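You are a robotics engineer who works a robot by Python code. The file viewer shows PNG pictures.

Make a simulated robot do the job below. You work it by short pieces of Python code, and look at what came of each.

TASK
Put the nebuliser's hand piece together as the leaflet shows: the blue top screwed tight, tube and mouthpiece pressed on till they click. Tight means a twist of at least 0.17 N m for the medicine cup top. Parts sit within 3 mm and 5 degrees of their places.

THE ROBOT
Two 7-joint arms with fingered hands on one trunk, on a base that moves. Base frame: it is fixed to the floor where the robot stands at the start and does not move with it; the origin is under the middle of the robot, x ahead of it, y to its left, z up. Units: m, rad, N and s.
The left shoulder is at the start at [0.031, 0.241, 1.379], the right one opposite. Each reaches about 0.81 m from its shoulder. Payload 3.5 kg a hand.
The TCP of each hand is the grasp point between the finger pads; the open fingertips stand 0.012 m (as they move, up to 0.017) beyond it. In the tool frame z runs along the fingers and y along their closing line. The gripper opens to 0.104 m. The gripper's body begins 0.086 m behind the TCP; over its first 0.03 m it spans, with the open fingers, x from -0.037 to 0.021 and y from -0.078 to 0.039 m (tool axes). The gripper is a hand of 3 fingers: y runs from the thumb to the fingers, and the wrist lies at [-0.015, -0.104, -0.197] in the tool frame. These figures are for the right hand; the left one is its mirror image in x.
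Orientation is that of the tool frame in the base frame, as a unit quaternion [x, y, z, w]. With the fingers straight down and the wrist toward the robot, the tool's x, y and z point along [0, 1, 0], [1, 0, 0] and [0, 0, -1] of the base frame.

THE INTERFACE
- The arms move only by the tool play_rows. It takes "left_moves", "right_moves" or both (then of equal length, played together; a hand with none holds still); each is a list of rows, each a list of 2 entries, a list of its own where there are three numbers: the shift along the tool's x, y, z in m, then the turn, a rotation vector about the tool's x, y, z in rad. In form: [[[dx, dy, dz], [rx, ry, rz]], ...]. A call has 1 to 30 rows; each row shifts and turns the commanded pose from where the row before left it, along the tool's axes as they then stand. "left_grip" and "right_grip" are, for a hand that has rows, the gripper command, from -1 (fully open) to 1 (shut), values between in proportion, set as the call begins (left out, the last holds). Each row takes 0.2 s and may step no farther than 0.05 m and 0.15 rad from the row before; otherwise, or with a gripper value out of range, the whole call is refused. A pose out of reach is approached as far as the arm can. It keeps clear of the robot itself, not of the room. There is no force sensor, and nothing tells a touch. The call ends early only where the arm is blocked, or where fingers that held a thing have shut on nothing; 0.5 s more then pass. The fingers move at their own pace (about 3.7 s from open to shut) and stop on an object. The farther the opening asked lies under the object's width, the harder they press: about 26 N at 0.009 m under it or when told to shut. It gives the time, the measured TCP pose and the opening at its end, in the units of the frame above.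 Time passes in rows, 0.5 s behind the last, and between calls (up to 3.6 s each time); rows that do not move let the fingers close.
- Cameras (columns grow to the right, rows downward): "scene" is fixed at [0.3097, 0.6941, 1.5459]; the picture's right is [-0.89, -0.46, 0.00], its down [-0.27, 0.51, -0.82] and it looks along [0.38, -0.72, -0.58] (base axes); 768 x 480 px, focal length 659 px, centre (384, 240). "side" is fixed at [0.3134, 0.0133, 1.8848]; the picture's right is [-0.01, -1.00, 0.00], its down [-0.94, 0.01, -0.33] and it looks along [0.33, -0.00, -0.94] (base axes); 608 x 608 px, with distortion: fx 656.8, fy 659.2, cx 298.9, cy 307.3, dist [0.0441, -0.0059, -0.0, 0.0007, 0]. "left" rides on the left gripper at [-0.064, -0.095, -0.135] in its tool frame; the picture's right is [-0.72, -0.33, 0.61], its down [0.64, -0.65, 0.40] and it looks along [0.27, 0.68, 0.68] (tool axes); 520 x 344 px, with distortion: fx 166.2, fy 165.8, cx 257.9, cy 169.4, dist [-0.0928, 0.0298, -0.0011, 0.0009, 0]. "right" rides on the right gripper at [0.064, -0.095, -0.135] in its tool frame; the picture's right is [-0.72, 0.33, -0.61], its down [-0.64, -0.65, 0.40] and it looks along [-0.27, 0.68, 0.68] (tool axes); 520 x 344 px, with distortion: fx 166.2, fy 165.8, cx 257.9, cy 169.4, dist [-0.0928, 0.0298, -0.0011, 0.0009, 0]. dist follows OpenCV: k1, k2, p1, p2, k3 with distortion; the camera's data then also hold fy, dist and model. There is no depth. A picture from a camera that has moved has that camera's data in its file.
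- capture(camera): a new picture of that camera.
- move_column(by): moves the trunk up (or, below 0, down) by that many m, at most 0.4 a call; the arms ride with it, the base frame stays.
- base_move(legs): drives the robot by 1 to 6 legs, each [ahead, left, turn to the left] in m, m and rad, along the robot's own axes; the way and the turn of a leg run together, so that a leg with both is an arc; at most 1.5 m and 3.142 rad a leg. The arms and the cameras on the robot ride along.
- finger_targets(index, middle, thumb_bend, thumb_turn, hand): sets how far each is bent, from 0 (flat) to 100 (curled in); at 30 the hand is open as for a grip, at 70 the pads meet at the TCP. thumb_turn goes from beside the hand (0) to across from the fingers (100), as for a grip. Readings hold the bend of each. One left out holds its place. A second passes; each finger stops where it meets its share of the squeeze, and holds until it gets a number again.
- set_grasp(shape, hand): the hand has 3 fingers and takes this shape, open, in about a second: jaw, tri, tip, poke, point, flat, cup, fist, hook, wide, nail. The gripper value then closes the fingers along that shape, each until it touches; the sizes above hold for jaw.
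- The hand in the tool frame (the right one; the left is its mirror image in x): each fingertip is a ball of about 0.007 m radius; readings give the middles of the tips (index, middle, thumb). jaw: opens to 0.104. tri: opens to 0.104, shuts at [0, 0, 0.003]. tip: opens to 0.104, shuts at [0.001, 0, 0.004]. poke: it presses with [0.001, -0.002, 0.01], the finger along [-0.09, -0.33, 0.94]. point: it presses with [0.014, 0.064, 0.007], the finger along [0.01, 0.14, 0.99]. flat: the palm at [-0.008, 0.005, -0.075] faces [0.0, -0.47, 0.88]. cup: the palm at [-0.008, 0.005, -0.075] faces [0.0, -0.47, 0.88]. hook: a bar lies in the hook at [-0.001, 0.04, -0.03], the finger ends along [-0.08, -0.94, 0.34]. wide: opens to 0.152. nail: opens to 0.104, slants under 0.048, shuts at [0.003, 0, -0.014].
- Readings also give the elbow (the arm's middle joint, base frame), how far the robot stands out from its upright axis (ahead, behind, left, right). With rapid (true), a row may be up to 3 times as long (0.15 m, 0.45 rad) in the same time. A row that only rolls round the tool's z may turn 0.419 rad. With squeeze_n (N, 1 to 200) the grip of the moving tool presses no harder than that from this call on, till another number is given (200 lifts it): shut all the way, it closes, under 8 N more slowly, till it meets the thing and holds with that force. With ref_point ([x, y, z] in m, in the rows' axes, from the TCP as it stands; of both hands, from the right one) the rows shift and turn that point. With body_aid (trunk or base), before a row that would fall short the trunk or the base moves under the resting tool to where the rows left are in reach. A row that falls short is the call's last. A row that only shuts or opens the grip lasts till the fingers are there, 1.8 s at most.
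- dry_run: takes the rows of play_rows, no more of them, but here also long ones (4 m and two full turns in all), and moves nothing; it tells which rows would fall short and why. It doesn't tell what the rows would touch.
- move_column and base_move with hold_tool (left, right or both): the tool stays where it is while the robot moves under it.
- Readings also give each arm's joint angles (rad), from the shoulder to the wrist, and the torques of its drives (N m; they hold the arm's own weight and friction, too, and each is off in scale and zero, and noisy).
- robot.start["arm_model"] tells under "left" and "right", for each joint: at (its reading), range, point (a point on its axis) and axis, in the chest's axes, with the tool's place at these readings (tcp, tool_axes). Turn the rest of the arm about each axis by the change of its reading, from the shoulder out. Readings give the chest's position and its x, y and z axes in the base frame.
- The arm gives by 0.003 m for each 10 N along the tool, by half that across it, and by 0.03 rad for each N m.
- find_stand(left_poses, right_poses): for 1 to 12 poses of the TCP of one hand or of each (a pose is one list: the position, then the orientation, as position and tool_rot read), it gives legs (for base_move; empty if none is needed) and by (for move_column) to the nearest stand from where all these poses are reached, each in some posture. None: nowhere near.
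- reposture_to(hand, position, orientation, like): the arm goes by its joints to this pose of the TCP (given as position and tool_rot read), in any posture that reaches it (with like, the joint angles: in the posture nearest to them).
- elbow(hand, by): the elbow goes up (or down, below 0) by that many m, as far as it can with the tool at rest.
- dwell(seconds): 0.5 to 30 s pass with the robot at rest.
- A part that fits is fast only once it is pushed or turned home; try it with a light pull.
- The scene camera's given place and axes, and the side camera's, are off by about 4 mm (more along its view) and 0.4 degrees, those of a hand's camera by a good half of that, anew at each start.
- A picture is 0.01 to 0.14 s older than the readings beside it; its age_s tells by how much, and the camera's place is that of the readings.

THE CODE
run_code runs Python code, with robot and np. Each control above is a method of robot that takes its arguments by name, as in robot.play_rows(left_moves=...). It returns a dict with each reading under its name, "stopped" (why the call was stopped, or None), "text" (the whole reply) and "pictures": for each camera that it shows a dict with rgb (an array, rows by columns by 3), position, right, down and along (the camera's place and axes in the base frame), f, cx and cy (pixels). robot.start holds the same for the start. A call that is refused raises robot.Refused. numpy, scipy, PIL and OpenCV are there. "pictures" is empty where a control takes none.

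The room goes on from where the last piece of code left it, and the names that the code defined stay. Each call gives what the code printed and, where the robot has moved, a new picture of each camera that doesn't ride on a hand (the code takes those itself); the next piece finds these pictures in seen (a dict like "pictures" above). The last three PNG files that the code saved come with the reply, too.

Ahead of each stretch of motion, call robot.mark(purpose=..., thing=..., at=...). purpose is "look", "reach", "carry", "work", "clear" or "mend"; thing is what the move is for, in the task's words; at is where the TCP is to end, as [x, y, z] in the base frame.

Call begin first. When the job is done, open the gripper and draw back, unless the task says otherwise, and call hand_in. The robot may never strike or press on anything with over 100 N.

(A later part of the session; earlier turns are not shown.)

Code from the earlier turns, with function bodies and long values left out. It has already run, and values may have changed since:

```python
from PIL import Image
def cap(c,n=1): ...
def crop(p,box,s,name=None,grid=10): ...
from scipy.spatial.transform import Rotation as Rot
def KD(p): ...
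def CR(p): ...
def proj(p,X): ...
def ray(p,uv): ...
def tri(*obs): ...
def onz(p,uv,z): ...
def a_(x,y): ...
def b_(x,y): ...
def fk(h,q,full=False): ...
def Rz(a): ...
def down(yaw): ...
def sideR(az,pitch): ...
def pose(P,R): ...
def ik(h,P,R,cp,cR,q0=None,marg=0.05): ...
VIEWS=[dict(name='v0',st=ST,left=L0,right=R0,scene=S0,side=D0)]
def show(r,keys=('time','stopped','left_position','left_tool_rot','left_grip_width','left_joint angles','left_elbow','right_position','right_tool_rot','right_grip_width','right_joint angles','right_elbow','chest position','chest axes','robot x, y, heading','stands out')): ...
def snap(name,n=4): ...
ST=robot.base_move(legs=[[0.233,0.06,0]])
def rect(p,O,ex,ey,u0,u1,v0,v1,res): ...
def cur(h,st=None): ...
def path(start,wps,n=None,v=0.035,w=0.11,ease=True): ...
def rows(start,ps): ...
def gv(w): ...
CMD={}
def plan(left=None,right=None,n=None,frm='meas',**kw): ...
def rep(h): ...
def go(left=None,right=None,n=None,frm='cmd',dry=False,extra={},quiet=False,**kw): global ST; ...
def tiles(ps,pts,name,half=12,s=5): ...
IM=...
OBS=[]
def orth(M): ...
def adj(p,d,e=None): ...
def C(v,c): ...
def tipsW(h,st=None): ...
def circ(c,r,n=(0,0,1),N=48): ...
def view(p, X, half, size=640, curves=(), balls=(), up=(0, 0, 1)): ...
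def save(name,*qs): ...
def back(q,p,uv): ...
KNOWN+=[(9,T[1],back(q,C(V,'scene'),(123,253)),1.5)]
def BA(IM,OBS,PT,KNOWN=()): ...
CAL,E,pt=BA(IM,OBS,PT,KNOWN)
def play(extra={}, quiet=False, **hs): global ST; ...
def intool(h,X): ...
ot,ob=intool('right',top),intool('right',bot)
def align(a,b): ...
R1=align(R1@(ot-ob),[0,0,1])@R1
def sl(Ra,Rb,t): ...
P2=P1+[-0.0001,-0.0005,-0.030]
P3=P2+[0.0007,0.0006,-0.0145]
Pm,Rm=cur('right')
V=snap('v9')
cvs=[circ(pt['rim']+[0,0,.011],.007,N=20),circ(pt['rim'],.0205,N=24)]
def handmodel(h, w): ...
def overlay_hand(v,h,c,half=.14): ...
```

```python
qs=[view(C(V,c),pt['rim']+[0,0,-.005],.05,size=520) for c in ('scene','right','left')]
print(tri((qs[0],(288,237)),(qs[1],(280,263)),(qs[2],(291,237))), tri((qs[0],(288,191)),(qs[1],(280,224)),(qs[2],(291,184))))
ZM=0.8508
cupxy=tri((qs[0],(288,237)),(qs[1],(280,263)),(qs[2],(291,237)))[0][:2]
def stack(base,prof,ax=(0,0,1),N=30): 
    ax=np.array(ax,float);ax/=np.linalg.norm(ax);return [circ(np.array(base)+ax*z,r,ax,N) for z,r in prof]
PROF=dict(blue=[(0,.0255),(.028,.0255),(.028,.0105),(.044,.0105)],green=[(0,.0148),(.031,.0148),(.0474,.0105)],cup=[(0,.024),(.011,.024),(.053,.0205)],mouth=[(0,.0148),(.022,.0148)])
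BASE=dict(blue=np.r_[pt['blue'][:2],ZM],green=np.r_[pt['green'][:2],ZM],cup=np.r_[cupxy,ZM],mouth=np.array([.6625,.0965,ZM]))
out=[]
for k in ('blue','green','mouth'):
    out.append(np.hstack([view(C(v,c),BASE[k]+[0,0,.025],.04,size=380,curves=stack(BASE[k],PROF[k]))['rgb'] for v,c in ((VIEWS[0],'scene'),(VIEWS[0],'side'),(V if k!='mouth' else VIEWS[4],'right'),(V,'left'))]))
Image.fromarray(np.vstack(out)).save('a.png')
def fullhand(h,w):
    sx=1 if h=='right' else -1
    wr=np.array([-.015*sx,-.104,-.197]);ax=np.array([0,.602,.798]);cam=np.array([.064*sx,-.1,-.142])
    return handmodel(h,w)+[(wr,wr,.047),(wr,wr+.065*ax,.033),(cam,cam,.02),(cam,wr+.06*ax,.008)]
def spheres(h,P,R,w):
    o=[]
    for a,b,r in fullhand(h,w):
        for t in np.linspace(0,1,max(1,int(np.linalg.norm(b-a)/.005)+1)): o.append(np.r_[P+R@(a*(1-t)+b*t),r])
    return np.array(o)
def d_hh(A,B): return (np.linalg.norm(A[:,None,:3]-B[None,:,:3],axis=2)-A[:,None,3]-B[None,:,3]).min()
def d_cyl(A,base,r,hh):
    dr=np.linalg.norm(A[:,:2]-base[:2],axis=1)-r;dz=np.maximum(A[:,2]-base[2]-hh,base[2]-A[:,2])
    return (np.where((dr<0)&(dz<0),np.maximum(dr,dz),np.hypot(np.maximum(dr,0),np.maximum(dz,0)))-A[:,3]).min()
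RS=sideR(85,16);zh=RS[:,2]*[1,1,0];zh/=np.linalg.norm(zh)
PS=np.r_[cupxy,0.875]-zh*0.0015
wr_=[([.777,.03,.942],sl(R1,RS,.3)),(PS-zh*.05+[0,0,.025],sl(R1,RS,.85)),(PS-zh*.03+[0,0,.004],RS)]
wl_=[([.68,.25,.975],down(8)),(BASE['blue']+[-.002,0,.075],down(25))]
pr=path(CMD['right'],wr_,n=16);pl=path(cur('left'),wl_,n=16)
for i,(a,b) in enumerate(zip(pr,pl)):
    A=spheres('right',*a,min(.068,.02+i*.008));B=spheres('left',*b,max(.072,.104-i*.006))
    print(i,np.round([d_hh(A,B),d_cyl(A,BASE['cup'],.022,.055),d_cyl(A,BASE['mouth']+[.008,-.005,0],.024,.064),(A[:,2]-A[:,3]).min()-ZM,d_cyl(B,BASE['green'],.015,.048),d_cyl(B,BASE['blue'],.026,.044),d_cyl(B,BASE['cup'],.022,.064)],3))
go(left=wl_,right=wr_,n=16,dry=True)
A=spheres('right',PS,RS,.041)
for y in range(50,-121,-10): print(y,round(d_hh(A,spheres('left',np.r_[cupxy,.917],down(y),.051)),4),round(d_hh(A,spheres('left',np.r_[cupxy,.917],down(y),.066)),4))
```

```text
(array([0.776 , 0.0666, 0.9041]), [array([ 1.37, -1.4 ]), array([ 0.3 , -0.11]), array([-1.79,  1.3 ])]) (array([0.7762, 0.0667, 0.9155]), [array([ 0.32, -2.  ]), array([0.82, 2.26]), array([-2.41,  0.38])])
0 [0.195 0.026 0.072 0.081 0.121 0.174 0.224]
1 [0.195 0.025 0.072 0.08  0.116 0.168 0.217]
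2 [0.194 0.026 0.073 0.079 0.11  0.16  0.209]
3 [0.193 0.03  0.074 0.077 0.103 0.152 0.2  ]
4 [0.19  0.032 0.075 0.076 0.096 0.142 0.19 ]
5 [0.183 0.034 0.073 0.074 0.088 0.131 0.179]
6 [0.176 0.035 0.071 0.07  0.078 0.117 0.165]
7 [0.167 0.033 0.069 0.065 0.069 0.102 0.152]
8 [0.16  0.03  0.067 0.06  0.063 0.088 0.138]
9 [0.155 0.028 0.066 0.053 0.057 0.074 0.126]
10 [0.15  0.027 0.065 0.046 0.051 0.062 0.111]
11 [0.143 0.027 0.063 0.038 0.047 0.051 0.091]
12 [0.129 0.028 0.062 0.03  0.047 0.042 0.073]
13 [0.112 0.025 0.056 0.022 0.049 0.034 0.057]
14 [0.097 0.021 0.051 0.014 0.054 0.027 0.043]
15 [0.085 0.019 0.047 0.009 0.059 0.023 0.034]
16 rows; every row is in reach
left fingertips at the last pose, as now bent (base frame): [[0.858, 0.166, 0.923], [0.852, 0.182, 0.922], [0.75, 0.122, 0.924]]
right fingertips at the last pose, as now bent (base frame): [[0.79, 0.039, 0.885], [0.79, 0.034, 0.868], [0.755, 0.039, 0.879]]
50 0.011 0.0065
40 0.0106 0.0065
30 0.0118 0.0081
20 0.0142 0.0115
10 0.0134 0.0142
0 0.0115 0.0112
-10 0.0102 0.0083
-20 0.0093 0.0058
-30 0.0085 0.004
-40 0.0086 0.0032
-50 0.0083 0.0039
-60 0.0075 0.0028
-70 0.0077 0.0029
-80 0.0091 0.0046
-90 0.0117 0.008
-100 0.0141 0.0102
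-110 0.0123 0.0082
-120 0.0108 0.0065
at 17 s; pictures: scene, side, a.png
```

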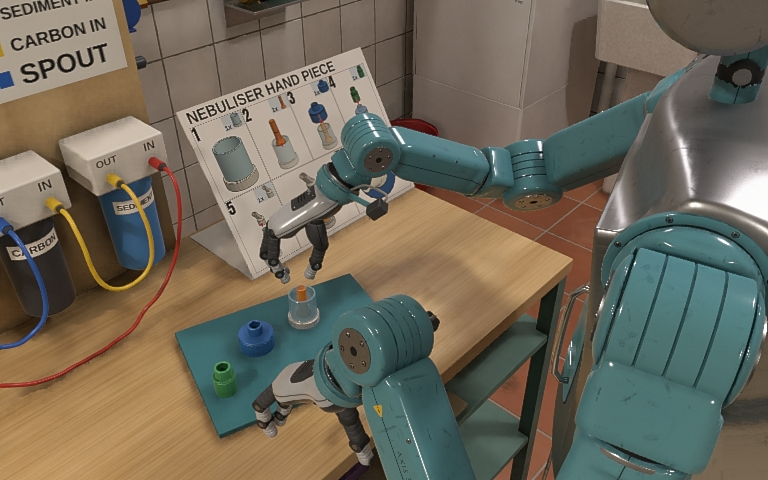

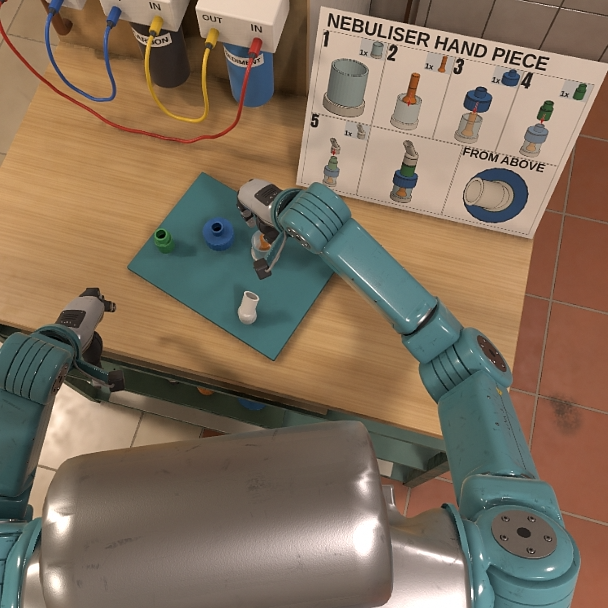

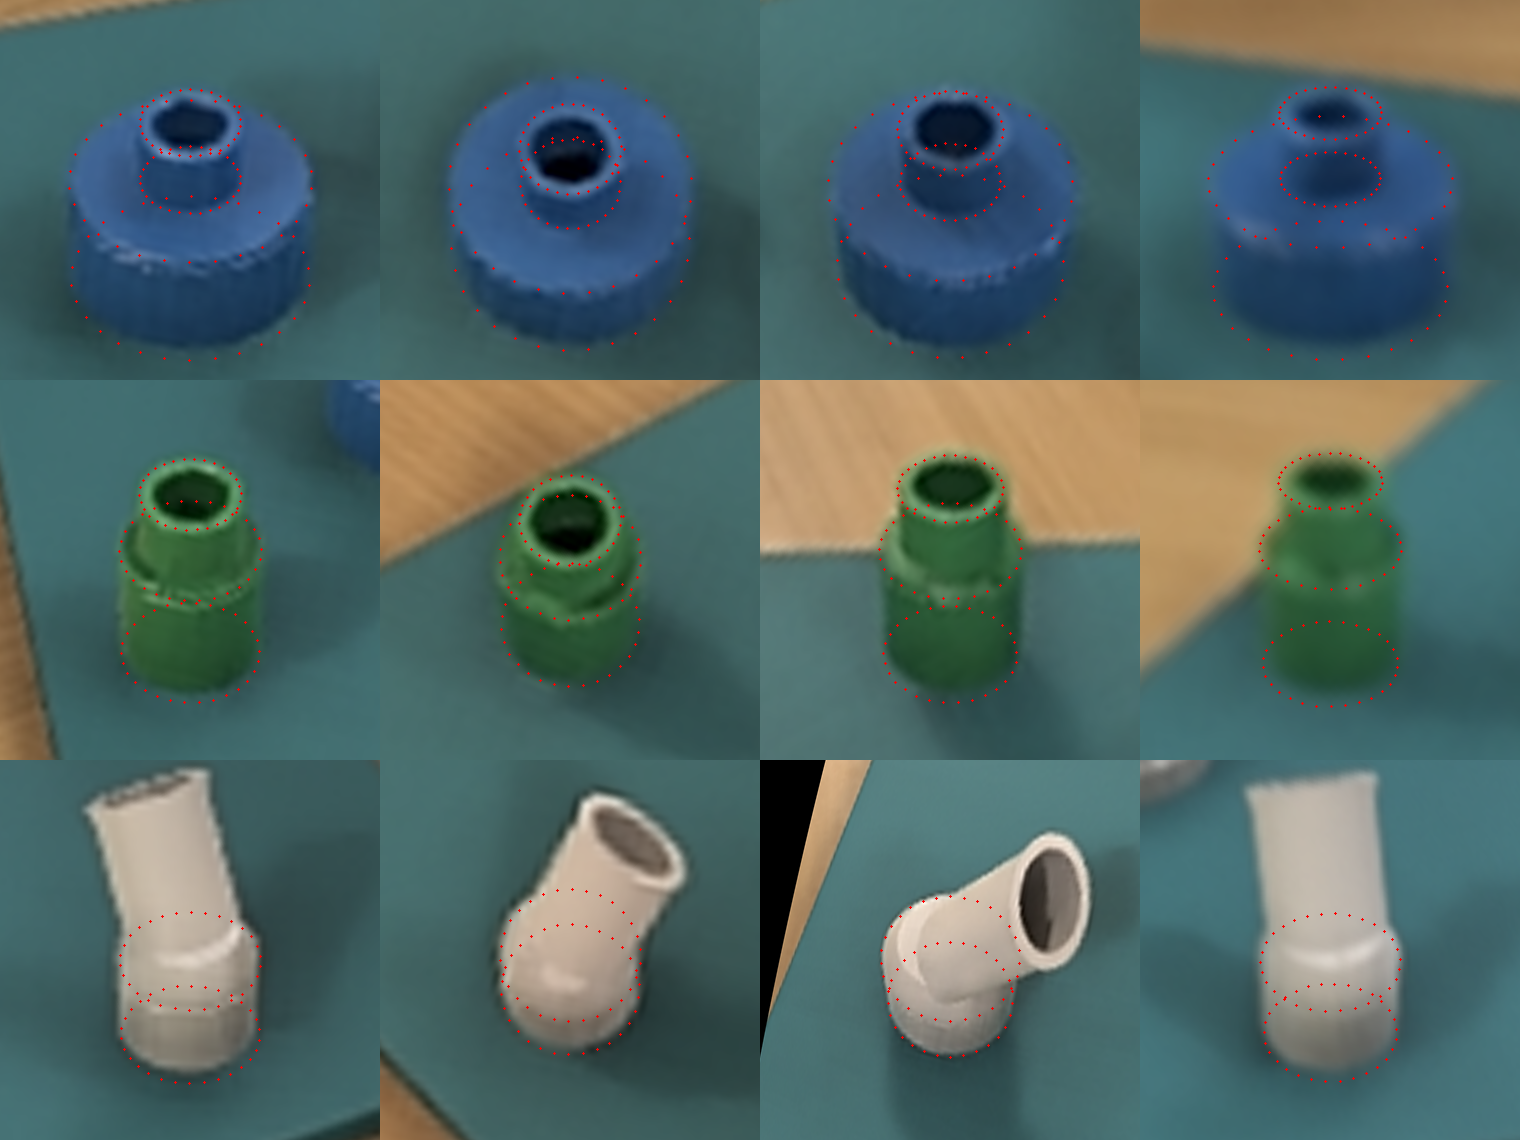

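```python
ZM=0.8525
for k in BASE: BASE[k][2]=ZM
PROF=dict(blue=[(0,.0255),(.0263,.0255),(.0263,.0105),(.0422,.0105)],green=[(0,.0148),(.0295,.0148),(.0457,.0108)],cup=[(0,.024),(.010,.024),(.0515,.0205)],mouth=[(0,.0148),(.020,.0148)])
PS=np.r_[cupxy,0.8762]-zh*0.0015
wr_=[([.777,.03,.942],sl(R1,RS,.3)),(PS-zh*.05+[0,0,.027],sl(R1,RS,.85)),(PS-zh*.03+[0,0,.006],RS)]
wl_=[([.68,.25,.965],down(8)),(BASE['blue']+[-.002,0,.068],down(25))]
robot.mark(purpose='reach',thing='blue top (left hand) and medicine cup (right hand)',at=list(map(float,wl_[-1][0])))
go(left=wl_,right=wr_,n=16,extra=dict(left_grip=gv(.070),right_grip=gv(.068)))
V=snap('v10')
crop(V['left'],(0,0,520,344),2.5,'a.png',50);crop(V['right'],(0,0,520,344),2.5,'b.png',50)
print([l for l in ST['text'].split('\n') if 'allow' in l or 'chest' in l])
```

```text
t 20.3 stopped None
left: P [0.804  0.1461 0.9206] w 0.0698 bend [43.0, 43.0, 44.0, 99.0]
   err mm [ 0.8 -1.6  0.1] deg [ 0.29 -0.18 -0.09] 
   q [0.894, 0.08, -0.778, 1.489, -0.005, -1.744, 1.101] tau [12.35, -1.27, 2.08, 3.34, -0.47, 0.46, 0.04] 
   tips [[-0.0066, 0.0417, 0.0049], [0.011, 0.0419, 0.004], [-0.0005, -0.0429, 0.0028]] elbow [0.5154, 0.3017, 1.0258]
right: P [0.7724 0.0343 0.8834] w 0.0682 bend [44.0, 44.0, 44.0, 99.0]
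   err mm [-0.8 -1.   1.2] deg [-0.01 -0.15 -0.19] 
   q [0.356, 0.215, -0.386, 1.438, 1.368, -0.531, 0.269] tau [7.82, 0.01, 1.3, 5.74, 0.32, 0.12, -0.12] 
   tips [[0.0057, 0.0407, 0.0047], [-0.0107, 0.0411, 0.0043], [0.0007, -0.0413, 0.0031]] elbow [0.3866, -0.2368, 0.9458]
["left joints allow a turn about the tool's z of: [2.269, -1.222]", "right joints allow a turn about the tool's z of: [0.0, 0.0]", 'chest position: [0.2681, 0.0581, 1.2288]', 'chest axes: [[0.994, -0.001, -0.1096], [0.001, 1.0, 0.0], [0.1096, -0.0001, 0.994]]']
at 20 s; pictures: scene, side, a.png, b.png
```

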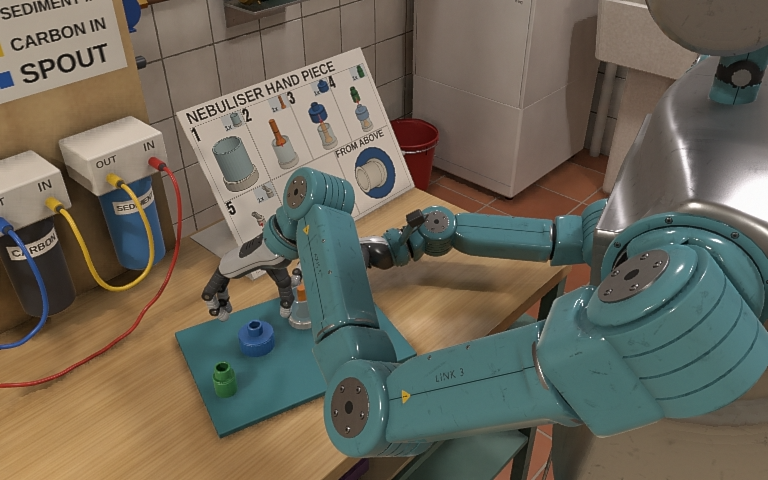

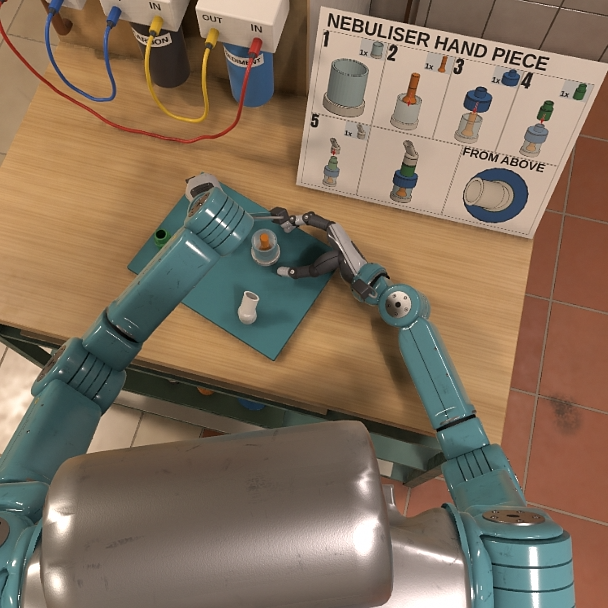

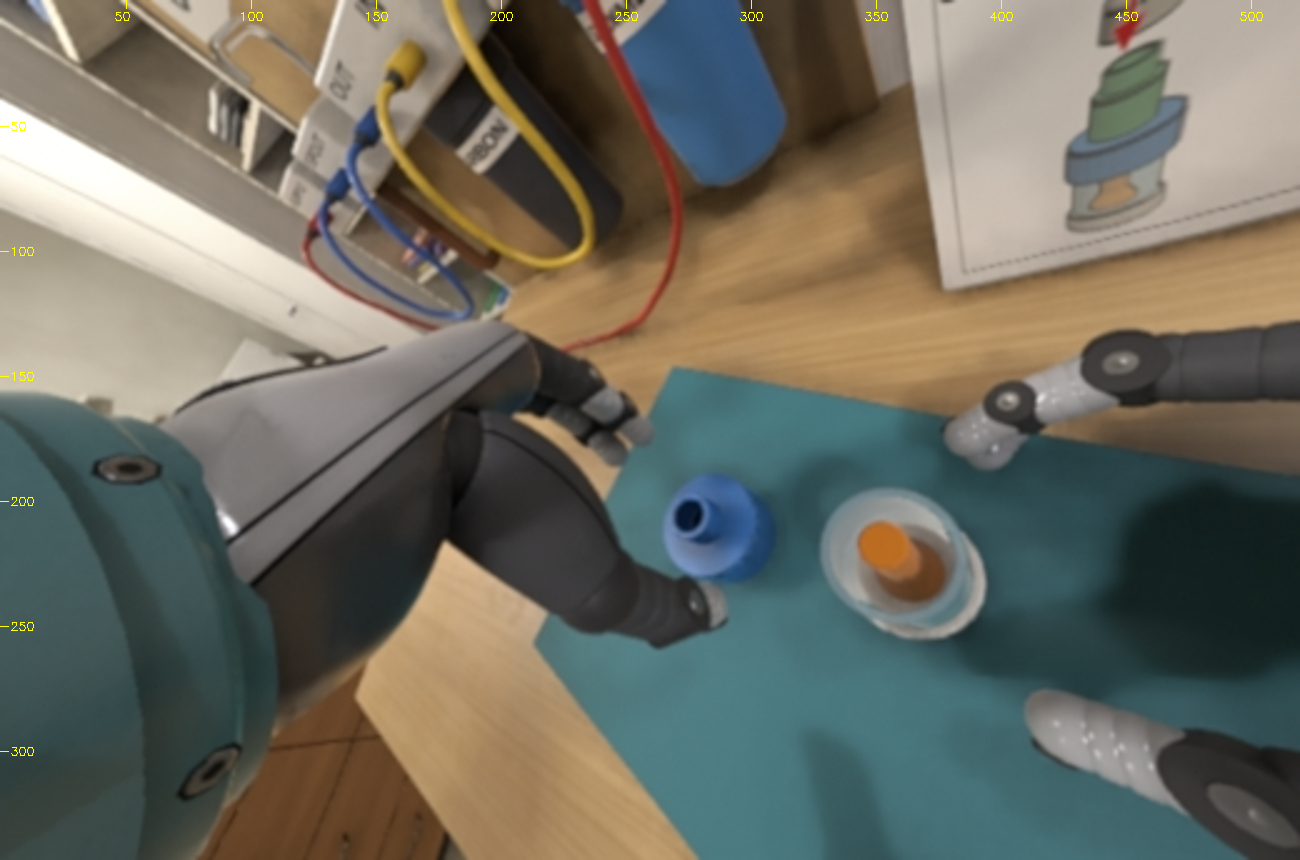

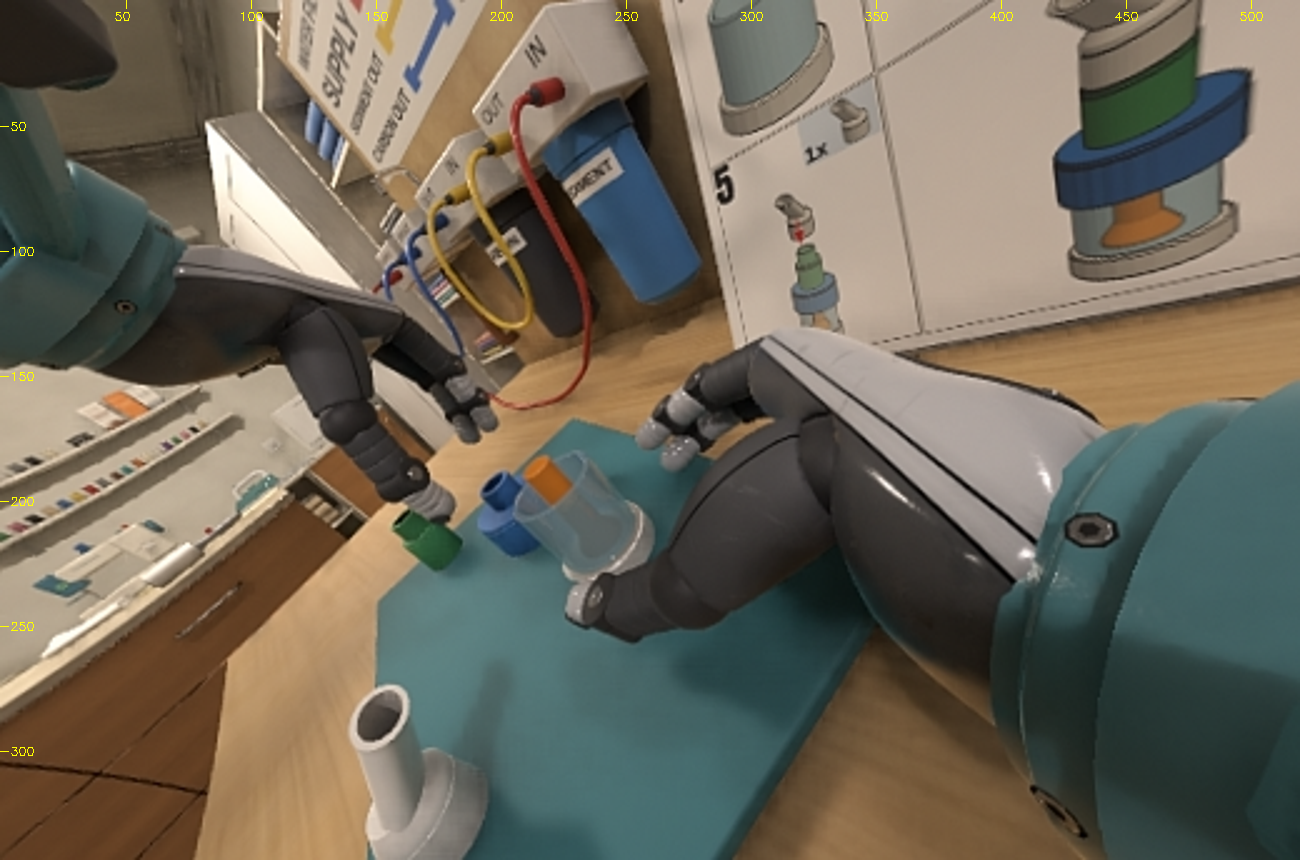

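```python
PT=dict(pt);PT['rim2']=np.array([.776,.0666,.9041]);PT['or2']=np.array([.7762,.0667,.9155])
ks=['green','blue','rim2','or2','mouth','m0','m3','LA']
sub={k:PT[k] for k in ks}
vn={v['name']:v for v in VIEWS}
new=[('left','v10'),('right','v10'),('side','v10'),('right','v9'),('scene','v9')]
tiles([(c[0]+n,C(vn[n],c)) for c,n in new],sub,'a.png',half=16,s=6)
T=np.r_[tipsW('left'),tipsW('right')]
save('b.png',*[view(C(V,c),[.785,.08,.89],.075,size=760,balls=T,curves=stack(BASE['cup'],PROF['cup'])+stack(BASE['blue'],PROF['blue'])) for c in ('left','right')])
```

```text
at 20 s; pictures: a.png, b.png
```

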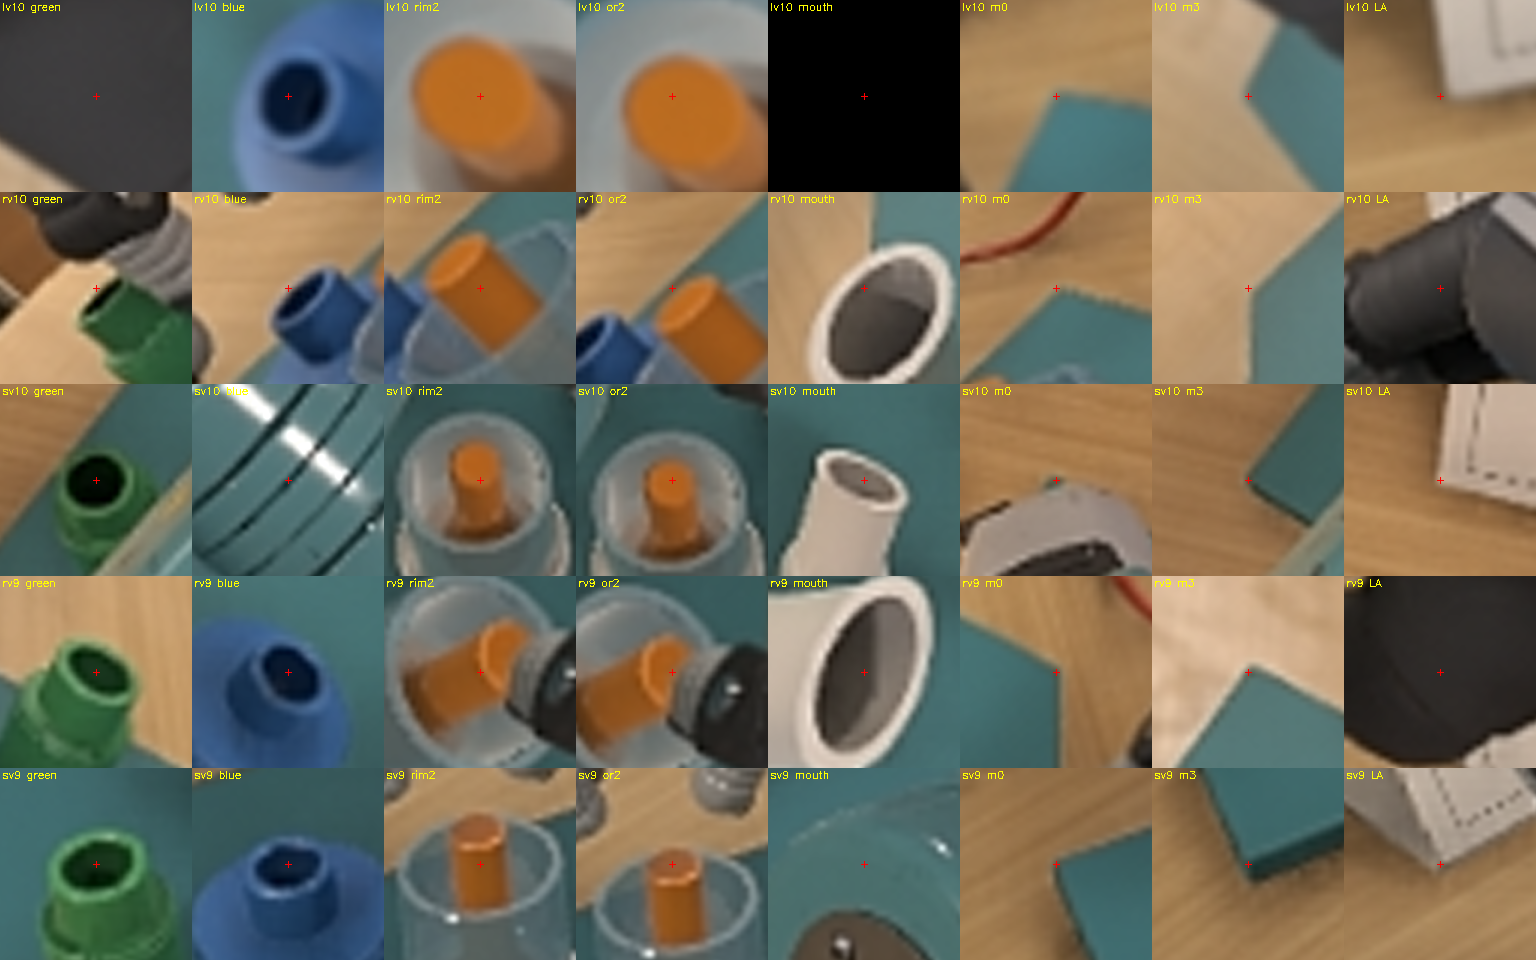

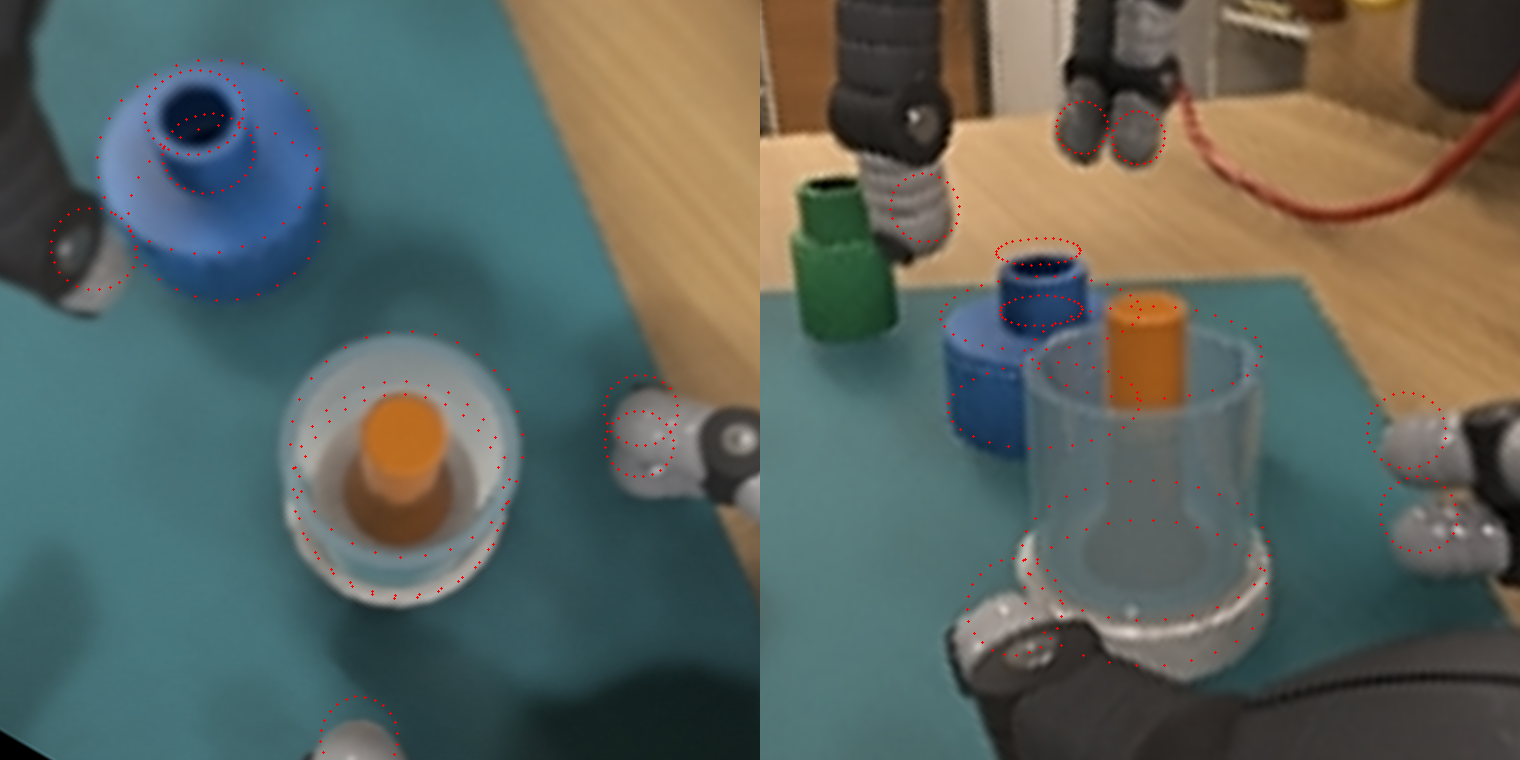

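```python
for h in ('right','left'):
    for v in VIEWS:
        Pm,Rm=cur(h,v['st']);p=v[h]
        print(h,v['name'],(Rm.T@(p['position']-Pm)*1000).round(1),np.degrees(Rot.from_matrix(Rm.T@orth(CR(p)).T).as_rotvec()).round(2),p['age_s'])
r=robot.capture(camera='right');print(r.keys(),r['text'])
print({k:v for k,v in r['pictures']['right'].items() if k!='rgb'}, V['right']['position'])
```

```text
right v0 [  62.7  -94.9 -134.6] [-38.93  47.9  134.43] 0.034
right v1 [  62.6  -95.8 -133.9] [-38.92  47.88 134.4 ] 0.042
right v2 [  62.5  -93.9 -133.6] [-38.87  47.87 134.3 ] 0.031
right v3 [  65.4  -95.5 -132.6] [-38.84  47.88 134.46] 0.046
right v4 [  63.3  -95.  -131.8] [-38.9   47.97 134.42] 0.044
right v5 [  65.1  -95.3 -132.9] [-38.99  47.92 134.22] 0.023
right v6 [  64.3  -95.3 -134. ] [-38.86  47.94 134.43] 0.035
right v7 [  64.8  -93.8 -132.7] [-38.95  47.8  134.36] 0.031
right v8 [  63.6  -95.4 -134.2] [-38.77  47.92 134.39] 0.028
right v9 [  63.6  -94.9 -135.1] [-38.55  47.9  134.43] 0.023
right v10 [  62.3  -95.4 -136.7] [-38.96  47.73 134.31] 0.048
left v0 [ -64.7  -96.  -135.3] [ -38.83  -48.05 -134.42] 0.052
left v1 [ -64.9  -93.5 -135.8] [ -38.87  -47.83 -134.35] 0.027
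left v2 [ -66.6  -93.3 -135.1] [ -38.7   -47.92 -134.38] 0.049
left v3 [ -66.6  -93.4 -135. ] [ -38.73  -47.95 -134.37] 0.031
left v4 [ -66.6  -93.4 -135. ] [ -38.72  -47.95 -134.37] 0.028
left v5 [ -66.6  -93.3 -135. ] [ -38.72  -47.95 -134.37] 0.041
left v6 [ -66.6  -93.4 -135.1] [ -38.73  -47.94 -134.36] 0.053
left v7 [ -66.5  -93.4 -135. ] [ -38.72  -47.95 -134.37] 0.049
left v8 [ -66.5  -93.4 -135. ] [ -38.72  -47.95 -134.37] 0.047
left v9 [ -66.6  -93.4 -135.1] [ -38.72  -47.95 -134.37] 0.042
left v10 [ -66.5  -95.3 -135.9] [ -38.86  -47.77 -134.42] 0.033
dict_keys(['stopped', 'text', 'taken', 'pictures']) taken
{'position': array([ 0.6668, -0.0708,  0.9807]), 'right': array([ 0.2563, -0.8151, -0.5196]), 'down': array([-0.6298,  0.2669, -0.7295]), 'along': array([ 0.7333,  0.5141, -0.4449]), 'f': 166.2, 'cx': 257.9, 'cy': 169.4, 'fy': 165.8, 'dist': array([-0.0928,  0.0298, -0.0011,  0.0009,  0.    ]), 'model': 'radial', 'age_s': 0.048} [ 0.6668 -0.0708  0.9807]
at 20 s; pictures: none, as the robot has not moved
```

```python
errs={'v3':([.8,-.2,.2],[-.27,.21,.11]),'v4':([-1,.3,1.1],[-.18,.14,.11]),'v5':([-.5,-.5,.8],[-.18,.14,-.05]),'v6':([.3,-.4,.9],[-.3,0,-.29]),'v7':([-.2,-1.1,1],[-.1,-.12,.23]),'v8':([.8,-.8,.1],[-.1,-.12,.17]),'v9':([-.5,-.1,-.4],[-.15,-.22,.07]),'v10':([-.8,-1,1.2],[-.01,-.15,-.19])}
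def setcmd(v,h,e):
    Pm,Rm=cur(h,v['st']); v.setdefault('cmd',{})[h]=(Pm-np.array(e[0])*.001,Rot.from_rotvec(-np.radians(e[1])).as_matrix()@Rm)
for n,e in errs.items(): setcmd(vn[n],'right',e)
setcmd(vn['v10'],'left',([.8,-1.6,.1],[.29,-.18,-.09]))
CT={'right':(np.array([.064,-.095,-.135]),Rot.from_rotvec(np.radians([-38.84,47.89,134.38])).as_matrix()),'left':(np.array([-.064,-.095,-.135]),Rot.from_rotvec(np.radians([-38.84,-47.89,-134.38])).as_matrix())}
def fromcam(v,h):
    p=v[h];Rt=orth(CR(p)).T@CT[h][1].T;return p['position']-cur(h,v['st'])[1]@CT[h][0],Rt
def fromfk(st,h):
    p,T=fk(h,st[h+'_joint angles']);cR=orth(np.array(st['chest axes']).T);return np.array(st['chest position'])+cR@p,cR@orth(T)
def dif(a,b): return np.r_[(a[0]-b[0])*1000,np.degrees(Rot.from_matrix(a[1]@b[1].T).as_rotvec())]
A=np.array([np.r_[dif(cur('right',vn[n]['st']),vn[n]['cmd']['right']),dif(fromcam(vn[n],'right'),vn[n]['cmd']['right']),dif(fromfk(vn[n]['st'],'right'),vn[n]['cmd']['right'])] for n in errs])
print(A.round(2));print(A.mean(0).round(2));print(A.std(0).round(2))
```

```text
[[ 0.8  -0.2   0.2  -0.27  0.21  0.11 -0.09  1.04 -2.22 -0.25  0.23  0.04 -0.07 -1.02 -1.02 -0.34  0.25  0.02]
 [-1.    0.3   1.1  -0.18  0.14  0.11 -0.83 -0.34 -2.14 -0.16  0.07  0.05 -0.8  -0.58  0.14 -0.37  0.11  0.11]
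 [-0.5  -0.5   0.8  -0.18  0.14 -0.05 -1.03  0.45 -1.34 -0.31  0.04  0.02  0.   -0.61  0.33 -0.27  0.02  0.04]
 [ 0.3  -0.4   0.9  -0.3   0.   -0.29 -0.1  -0.24 -0.11 -0.25 -0.01 -0.35 -0.13 -1.03  0.7  -0.22  0.01 -0.31]
 [-0.2  -1.1   1.   -0.1  -0.12  0.23  0.4   0.37 -1.24 -0.2  -0.14  0.2  -0.39 -0.29  0.88 -0.09 -0.15  0.25]
 [ 0.8  -0.8   0.1  -0.1  -0.12  0.17  0.71 -1.34 -0.74 -0.05 -0.09  0.19  0.9  -1.68  0.82 -0.14 -0.15  0.12]
 [-0.5  -0.1  -0.4  -0.15 -0.22  0.07 -0.15 -0.37 -0.34 -0.04 -0.05  0.16 -0.52 -1.24  0.07 -0.1  -0.22  0.18]
 [-0.8  -1.    1.2  -0.01 -0.15 -0.19 -1.39 -3.04  0.03 -0.16 -0.14 -0.11 -0.87 -1.89  1.27 -0.06 -0.06 -0.03]]
[-0.14 -0.47  0.61 -0.16 -0.01  0.02 -0.31 -0.43 -1.01 -0.18 -0.01  0.03 -0.24 -1.04  0.4  -0.2  -0.02  0.05]
[0.65 0.45 0.54 0.09 0.15 0.17 0.67 1.18 0.82 0.09 0.12 0.17 0.53 0.52 0.66 0.11 0.14 0.16]
at 20 s; pictures: none, as the robot has not moved
```

```python
man2=[dict(blue=(294,98),or2=(684,112),m0=(1058,90),m3=(1243,95),LA=(1450,101)),
dict(green=(105,301),blue=(303,299),or2=(688,304),mouth=(881,317),m0=(1059,288),m3=(1251,293)),
dict(green=(96,480),rim2=(476,481),or2=(669,482),mouth=(862,481)),
dict(green=(97,671),blue=(290,675),rim2=(478,672),mouth=(866,674),m0=(1060,669),m3=(1250,663)),
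dict(green=(97,863),blue=(288,864),rim2=(480,865),or2=(672,866))]
add=[]
for jj,(m,(c,n)) in enumerate(zip(man2,new)):
    for k,(x,y) in m.items():
        i=ks.index(k); add.append((len(IM)+jj,k,proj(C(vn[n],c),sub[k])[0]+np.array([x-96-192*i,y-96-192*jj])/6,0.6 if k[0] in 'mL' else 0.35))
ql,qr=[view(C(V,c),[.785,.08,.89],.075,size=760) for c in ('left','right')]
add+=[(len(IM),'rim2',back(ql,C(V,'left'),(399,450)),.5),(len(IM)+1,'rim2',back(qr,C(V,'right'),(383,366)),.6)]
kn_new=[(len(IM),('right',0),back(ql,C(V,'left'),(644,422)),1.2),(len(IM)+1,('left',0),back(qr,C(V,'right'),(377,141)),.7),(len(IM)+1,('left',1),back(qr,C(V,'right'),(322,135)),.7),(len(IM)+1,('right',0),back(qr,C(V,'right'),(655,450)),.7),(len(IM)+1,('right',1),back(qr,C(V,'right'),(668,536)),.7)]
OBS+=add; IM+=[(c,n,vn[n][c]) for c,n in new]
def est(v,h):
    a=cur(h,v['st']);b=fromfk(v['st'],h);c=fromcam(v,h)
    P=.55*a[0]+.33*b[0]+.12*c[0]
    return P,Rot.from_matrix([a[1],b[1],c[1]]).mean().as_matrix()
def rawcam(v,c):
    p=dict(v[c])
    if c in CT:
        P,R=est(v,c);p['position']=P+R@CT[c][0];p['right'],p['down'],p['along']=(R@CT[c][1]).T
    return p
def C(v,c): return adj(rawcam(v,c),CAL[c])
def tipsV(v,h):
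    P,R=est(v,h);return P+np.array(v['st'][h+'_fingertips'])@R.T
IM=[(c,n,rawcam(vn[n],c)) for c,n,_ in IM]
ids=[('right',0),('right',1),('right',0),('right',1),('left',0),('left',1),('left',1)]
KNOWN=[(j,tipsV(vn[IM[j][1]],h)[i],uv,s) for (j,_,uv,s),(h,i) in zip(KNOWN,ids)]+[(j,tipsV(V,h)[i],uv,s) for j,(h,i),uv,s in kn_new]
ES=np.r_[[.0004]*3,[.0008]*3]
CAL,E,pt=BA(IM,OBS,PT,KNOWN)
for j in E: print(IM[j][:2],(E[j][:3]*1000).round(1),np.degrees(E[j][3:]).round(2))
ZM=pt['blue'][2]-.0422;print(ZM)
BASE.update(blue=np.r_[pt['blue'][:2],ZM],green=np.r_[pt['green'][:2],ZM],cup=np.r_[pt['rim2'][:2],ZM])
T=np.r_[tipsV(V,'left'),tipsV(V,'right')]
save('b.png',*[view(C(V,c),[.785,.08,.89],.075,size=760,balls=T,curves=stack(BASE['cup'],PROF['cup'])+stack(BASE['blue'],PROF['blue'])+stack(BASE['green'],PROF['green'])) for c in ('left','right')])
```

```text
rms 0.9456878768074605
scene [-0.0953 -0.0494  2.4183] [0.1001 0.1563 0.3302]
side [0.3179 1.1123 6.4382] [ 0.0591 -0.0645  0.2109]
left [ 1.0916 -0.1945  4.234 ] [-0.2853  0.1553 -0.0873]
right [-0.8889 -0.9396  0.6331] [-0.1089 -0.0111 -0.1022]
LA [0.913  0.0145 0.8434] [1.2 0.6 1.2]
blue [0.8061 0.1473 0.8932] [0.5 0.4 0.5]
green [0.792  0.2383 0.8969] [0.5 0.5 0.6]
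m0 [0.9354 0.1816 0.8502] [0.9 0.6 0.7]
m1 [ 0.7684 -0.0648  0.8502] [1.  0.7 0.7]
m2 [0.5886 0.0535 0.8502] [0.6 0.6 0.7]
m3 [0.7538 0.3023 0.8503] [0.6 0.7 0.7]
mouth [0.6787 0.0867 0.9054] [0.6 0.5 0.6]
or2 [0.7761 0.067  0.9142] [0.5 0.4 0.5]
orange [ 0.7483 -0.0188  0.9025] [0.7 0.4 0.8]
pin [0.7804 0.0705 0.8897] [0.6 0.4 0.7]
rim [0.7805 0.0706 0.9027] [0.6 0.4 0.7]
rim2 [0.7755 0.0674 0.9037] [0.5 0.4 0.6]
('left', 'v0') [ 0.   0.2 -0. ] [0.01 0.   0.03]
('left', 'v1') [-0.1  0.  -0.2] [-0.    0.04  0.01]
('left', 'v2') [ 0.1 -0.4  0.2] [-0.01 -0.03 -0.05]
('right', 'v0') [-0.  -0.1  0. ] [-0.01 -0.01 -0.  ]
('right', 'v1') [-0.2 -0.1 -0.1] [ 0.    0.02 -0.  ]
('right', 'v2') [ 0.  -0.1 -0.2] [-0.02  0.01 -0.01]
('right', 'v3') [-0.4  0.2  0.1] [0.02 0.01 0.01]
('left', 'v10') [-0.1  0.1 -0.1] [-0.01  0.    0.02]
('right', 'v10') [ 0.5 -0.1  0.2] [ 0.   -0.01 -0.03]
('right', 'v9') [ 0.  0. -0.] [-0.01  0.    0.01]
0.8510239153745164
at 20 s; pictures: b.png
```

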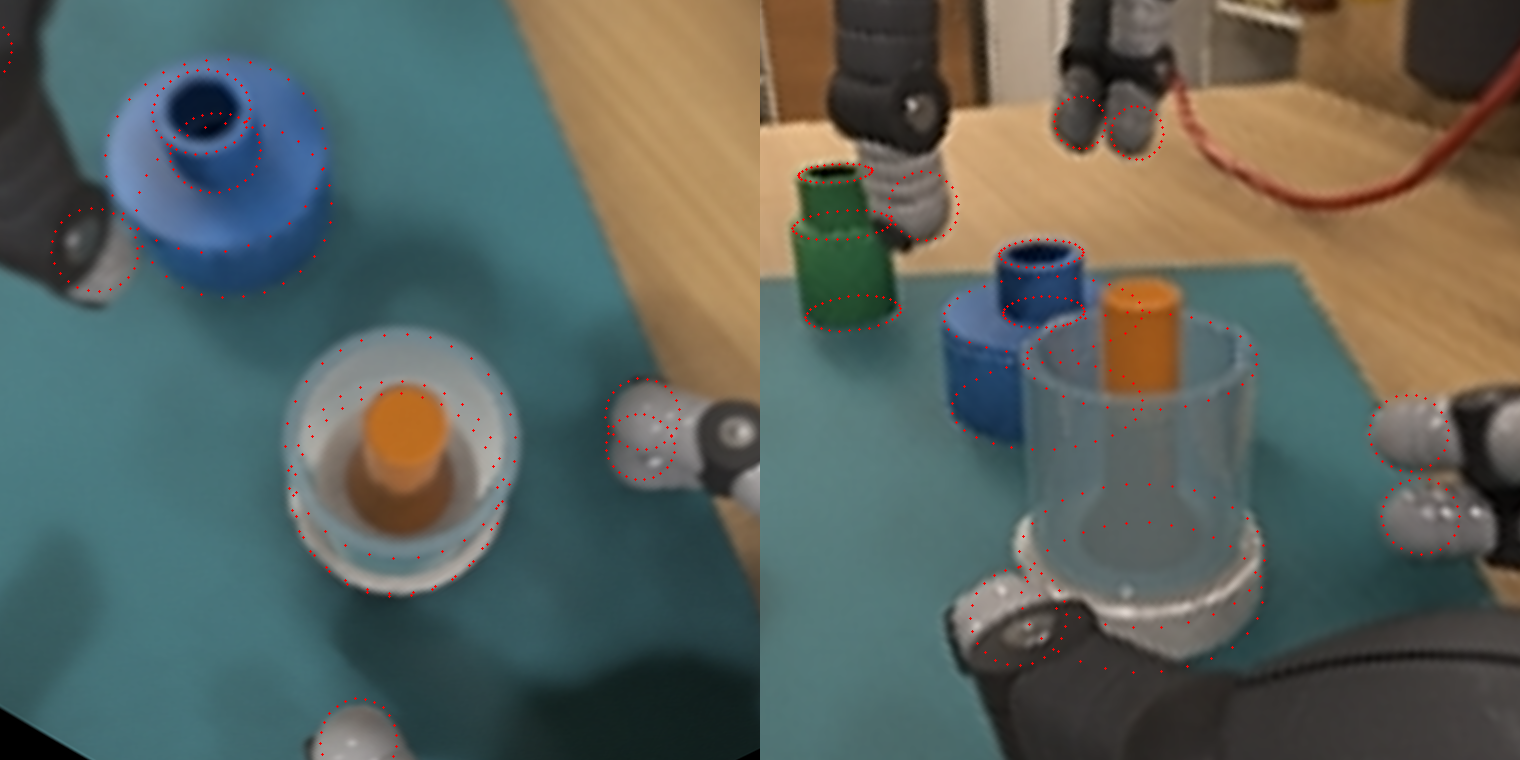

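```python
def snap(name,n=4):
    v=dict(name=name,st=ST,cmd=dict(CMD),left=cap('left',n),right=cap('right',n),scene=cap('scene',n),side=cap('side',n)); VIEWS.append(v); vn[name]=v; return v
cupxy=np.array([.7758,.0672]);BASE['cup'][:2]=cupxy
print(dif(est(V,'right'),CMD['right']),dif(est(V,'left'),CMD['left']))
PS=np.r_[cupxy,0.876]-zh*0.002-np.array([-.0007,-.001,.001])
RL=down(25);PB=BASE['blue']+[0,0,.0213]-RL@np.array([.0012,0,0])-np.array([.0005,-.001,.0002])
robot.mark(purpose='reach',thing='blue top (left hand) and medicine cup (right hand)',at=list(map(float,PB)))
go(left=[(PB,RL)],right=[(PS,RS)],n=5,extra=dict(left_grip=gv(.063),right_grip=gv(.060)))
V=snap('v11')
T=np.r_[tipsV(V,'left'),tipsV(V,'right')];print(T)
save('b.png',*[view(C(V,c),[.785,.09,.88],.075,size=760,balls=T,curves=stack(BASE['cup'],PROF['cup'])+stack(BASE['blue'],PROF['blue'])) for c in ('left','right')])
```

```text
[-0.9329 -1.5039  1.0843 -0.0713 -0.1146 -0.1091] [ 0.532  -2.2862  0.434   0.2614 -0.1159 -0.0675]
t 21.7 stopped None
left: P [0.8051 0.1476 0.872 ] w 0.0627 bend [45.0, 46.0, 47.0, 99.0]
   err mm [-1.1  0.4 -0.1] deg [ 0.35 -0.09  0.  ] 
   q [0.836, 0.08, -0.806, 1.391, -0.038, -1.607, 1.14] tau [12.43, -2.43, 1.8, 3.32, -0.51, 0.36, 0.05] 
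   tips [[-0.0064, 0.0393, 0.0035], [0.0112, 0.0394, 0.0041], [-0.0002, -0.0388, 0.0033]] elbow [0.5061, 0.3022, 1.0149]
right: P [0.7773 0.0644 0.8743] w 0.0607 bend [46.0, 47.0, 47.0, 100.0]
   err mm [ 1.  -1.8 -0.7] deg [-0.11  0.1  -0.11] 
   q [0.426, 0.223, -0.545, 1.363, 1.408, -0.394, 0.29] tau [8.19, -0.51, 1.76, 5.8, 0.23, 0.13, -0.11] 
   tips [[0.006, 0.0379, 0.0047], [-0.0106, 0.0373, 0.0043], [-0.0005, -0.0378, 0.0028]] elbow [0.4028, -0.2363, 0.9503]
[[0.8439 0.1576 0.8685]
 [0.8366 0.1736 0.868 ]
 [0.7705 0.1303 0.8684]
 [0.8153 0.0671 0.8788]
 [0.8142 0.0622 0.863 ]
 [0.7395 0.0702 0.8731]]
at 22 s; pictures: scene, side, b.png
```

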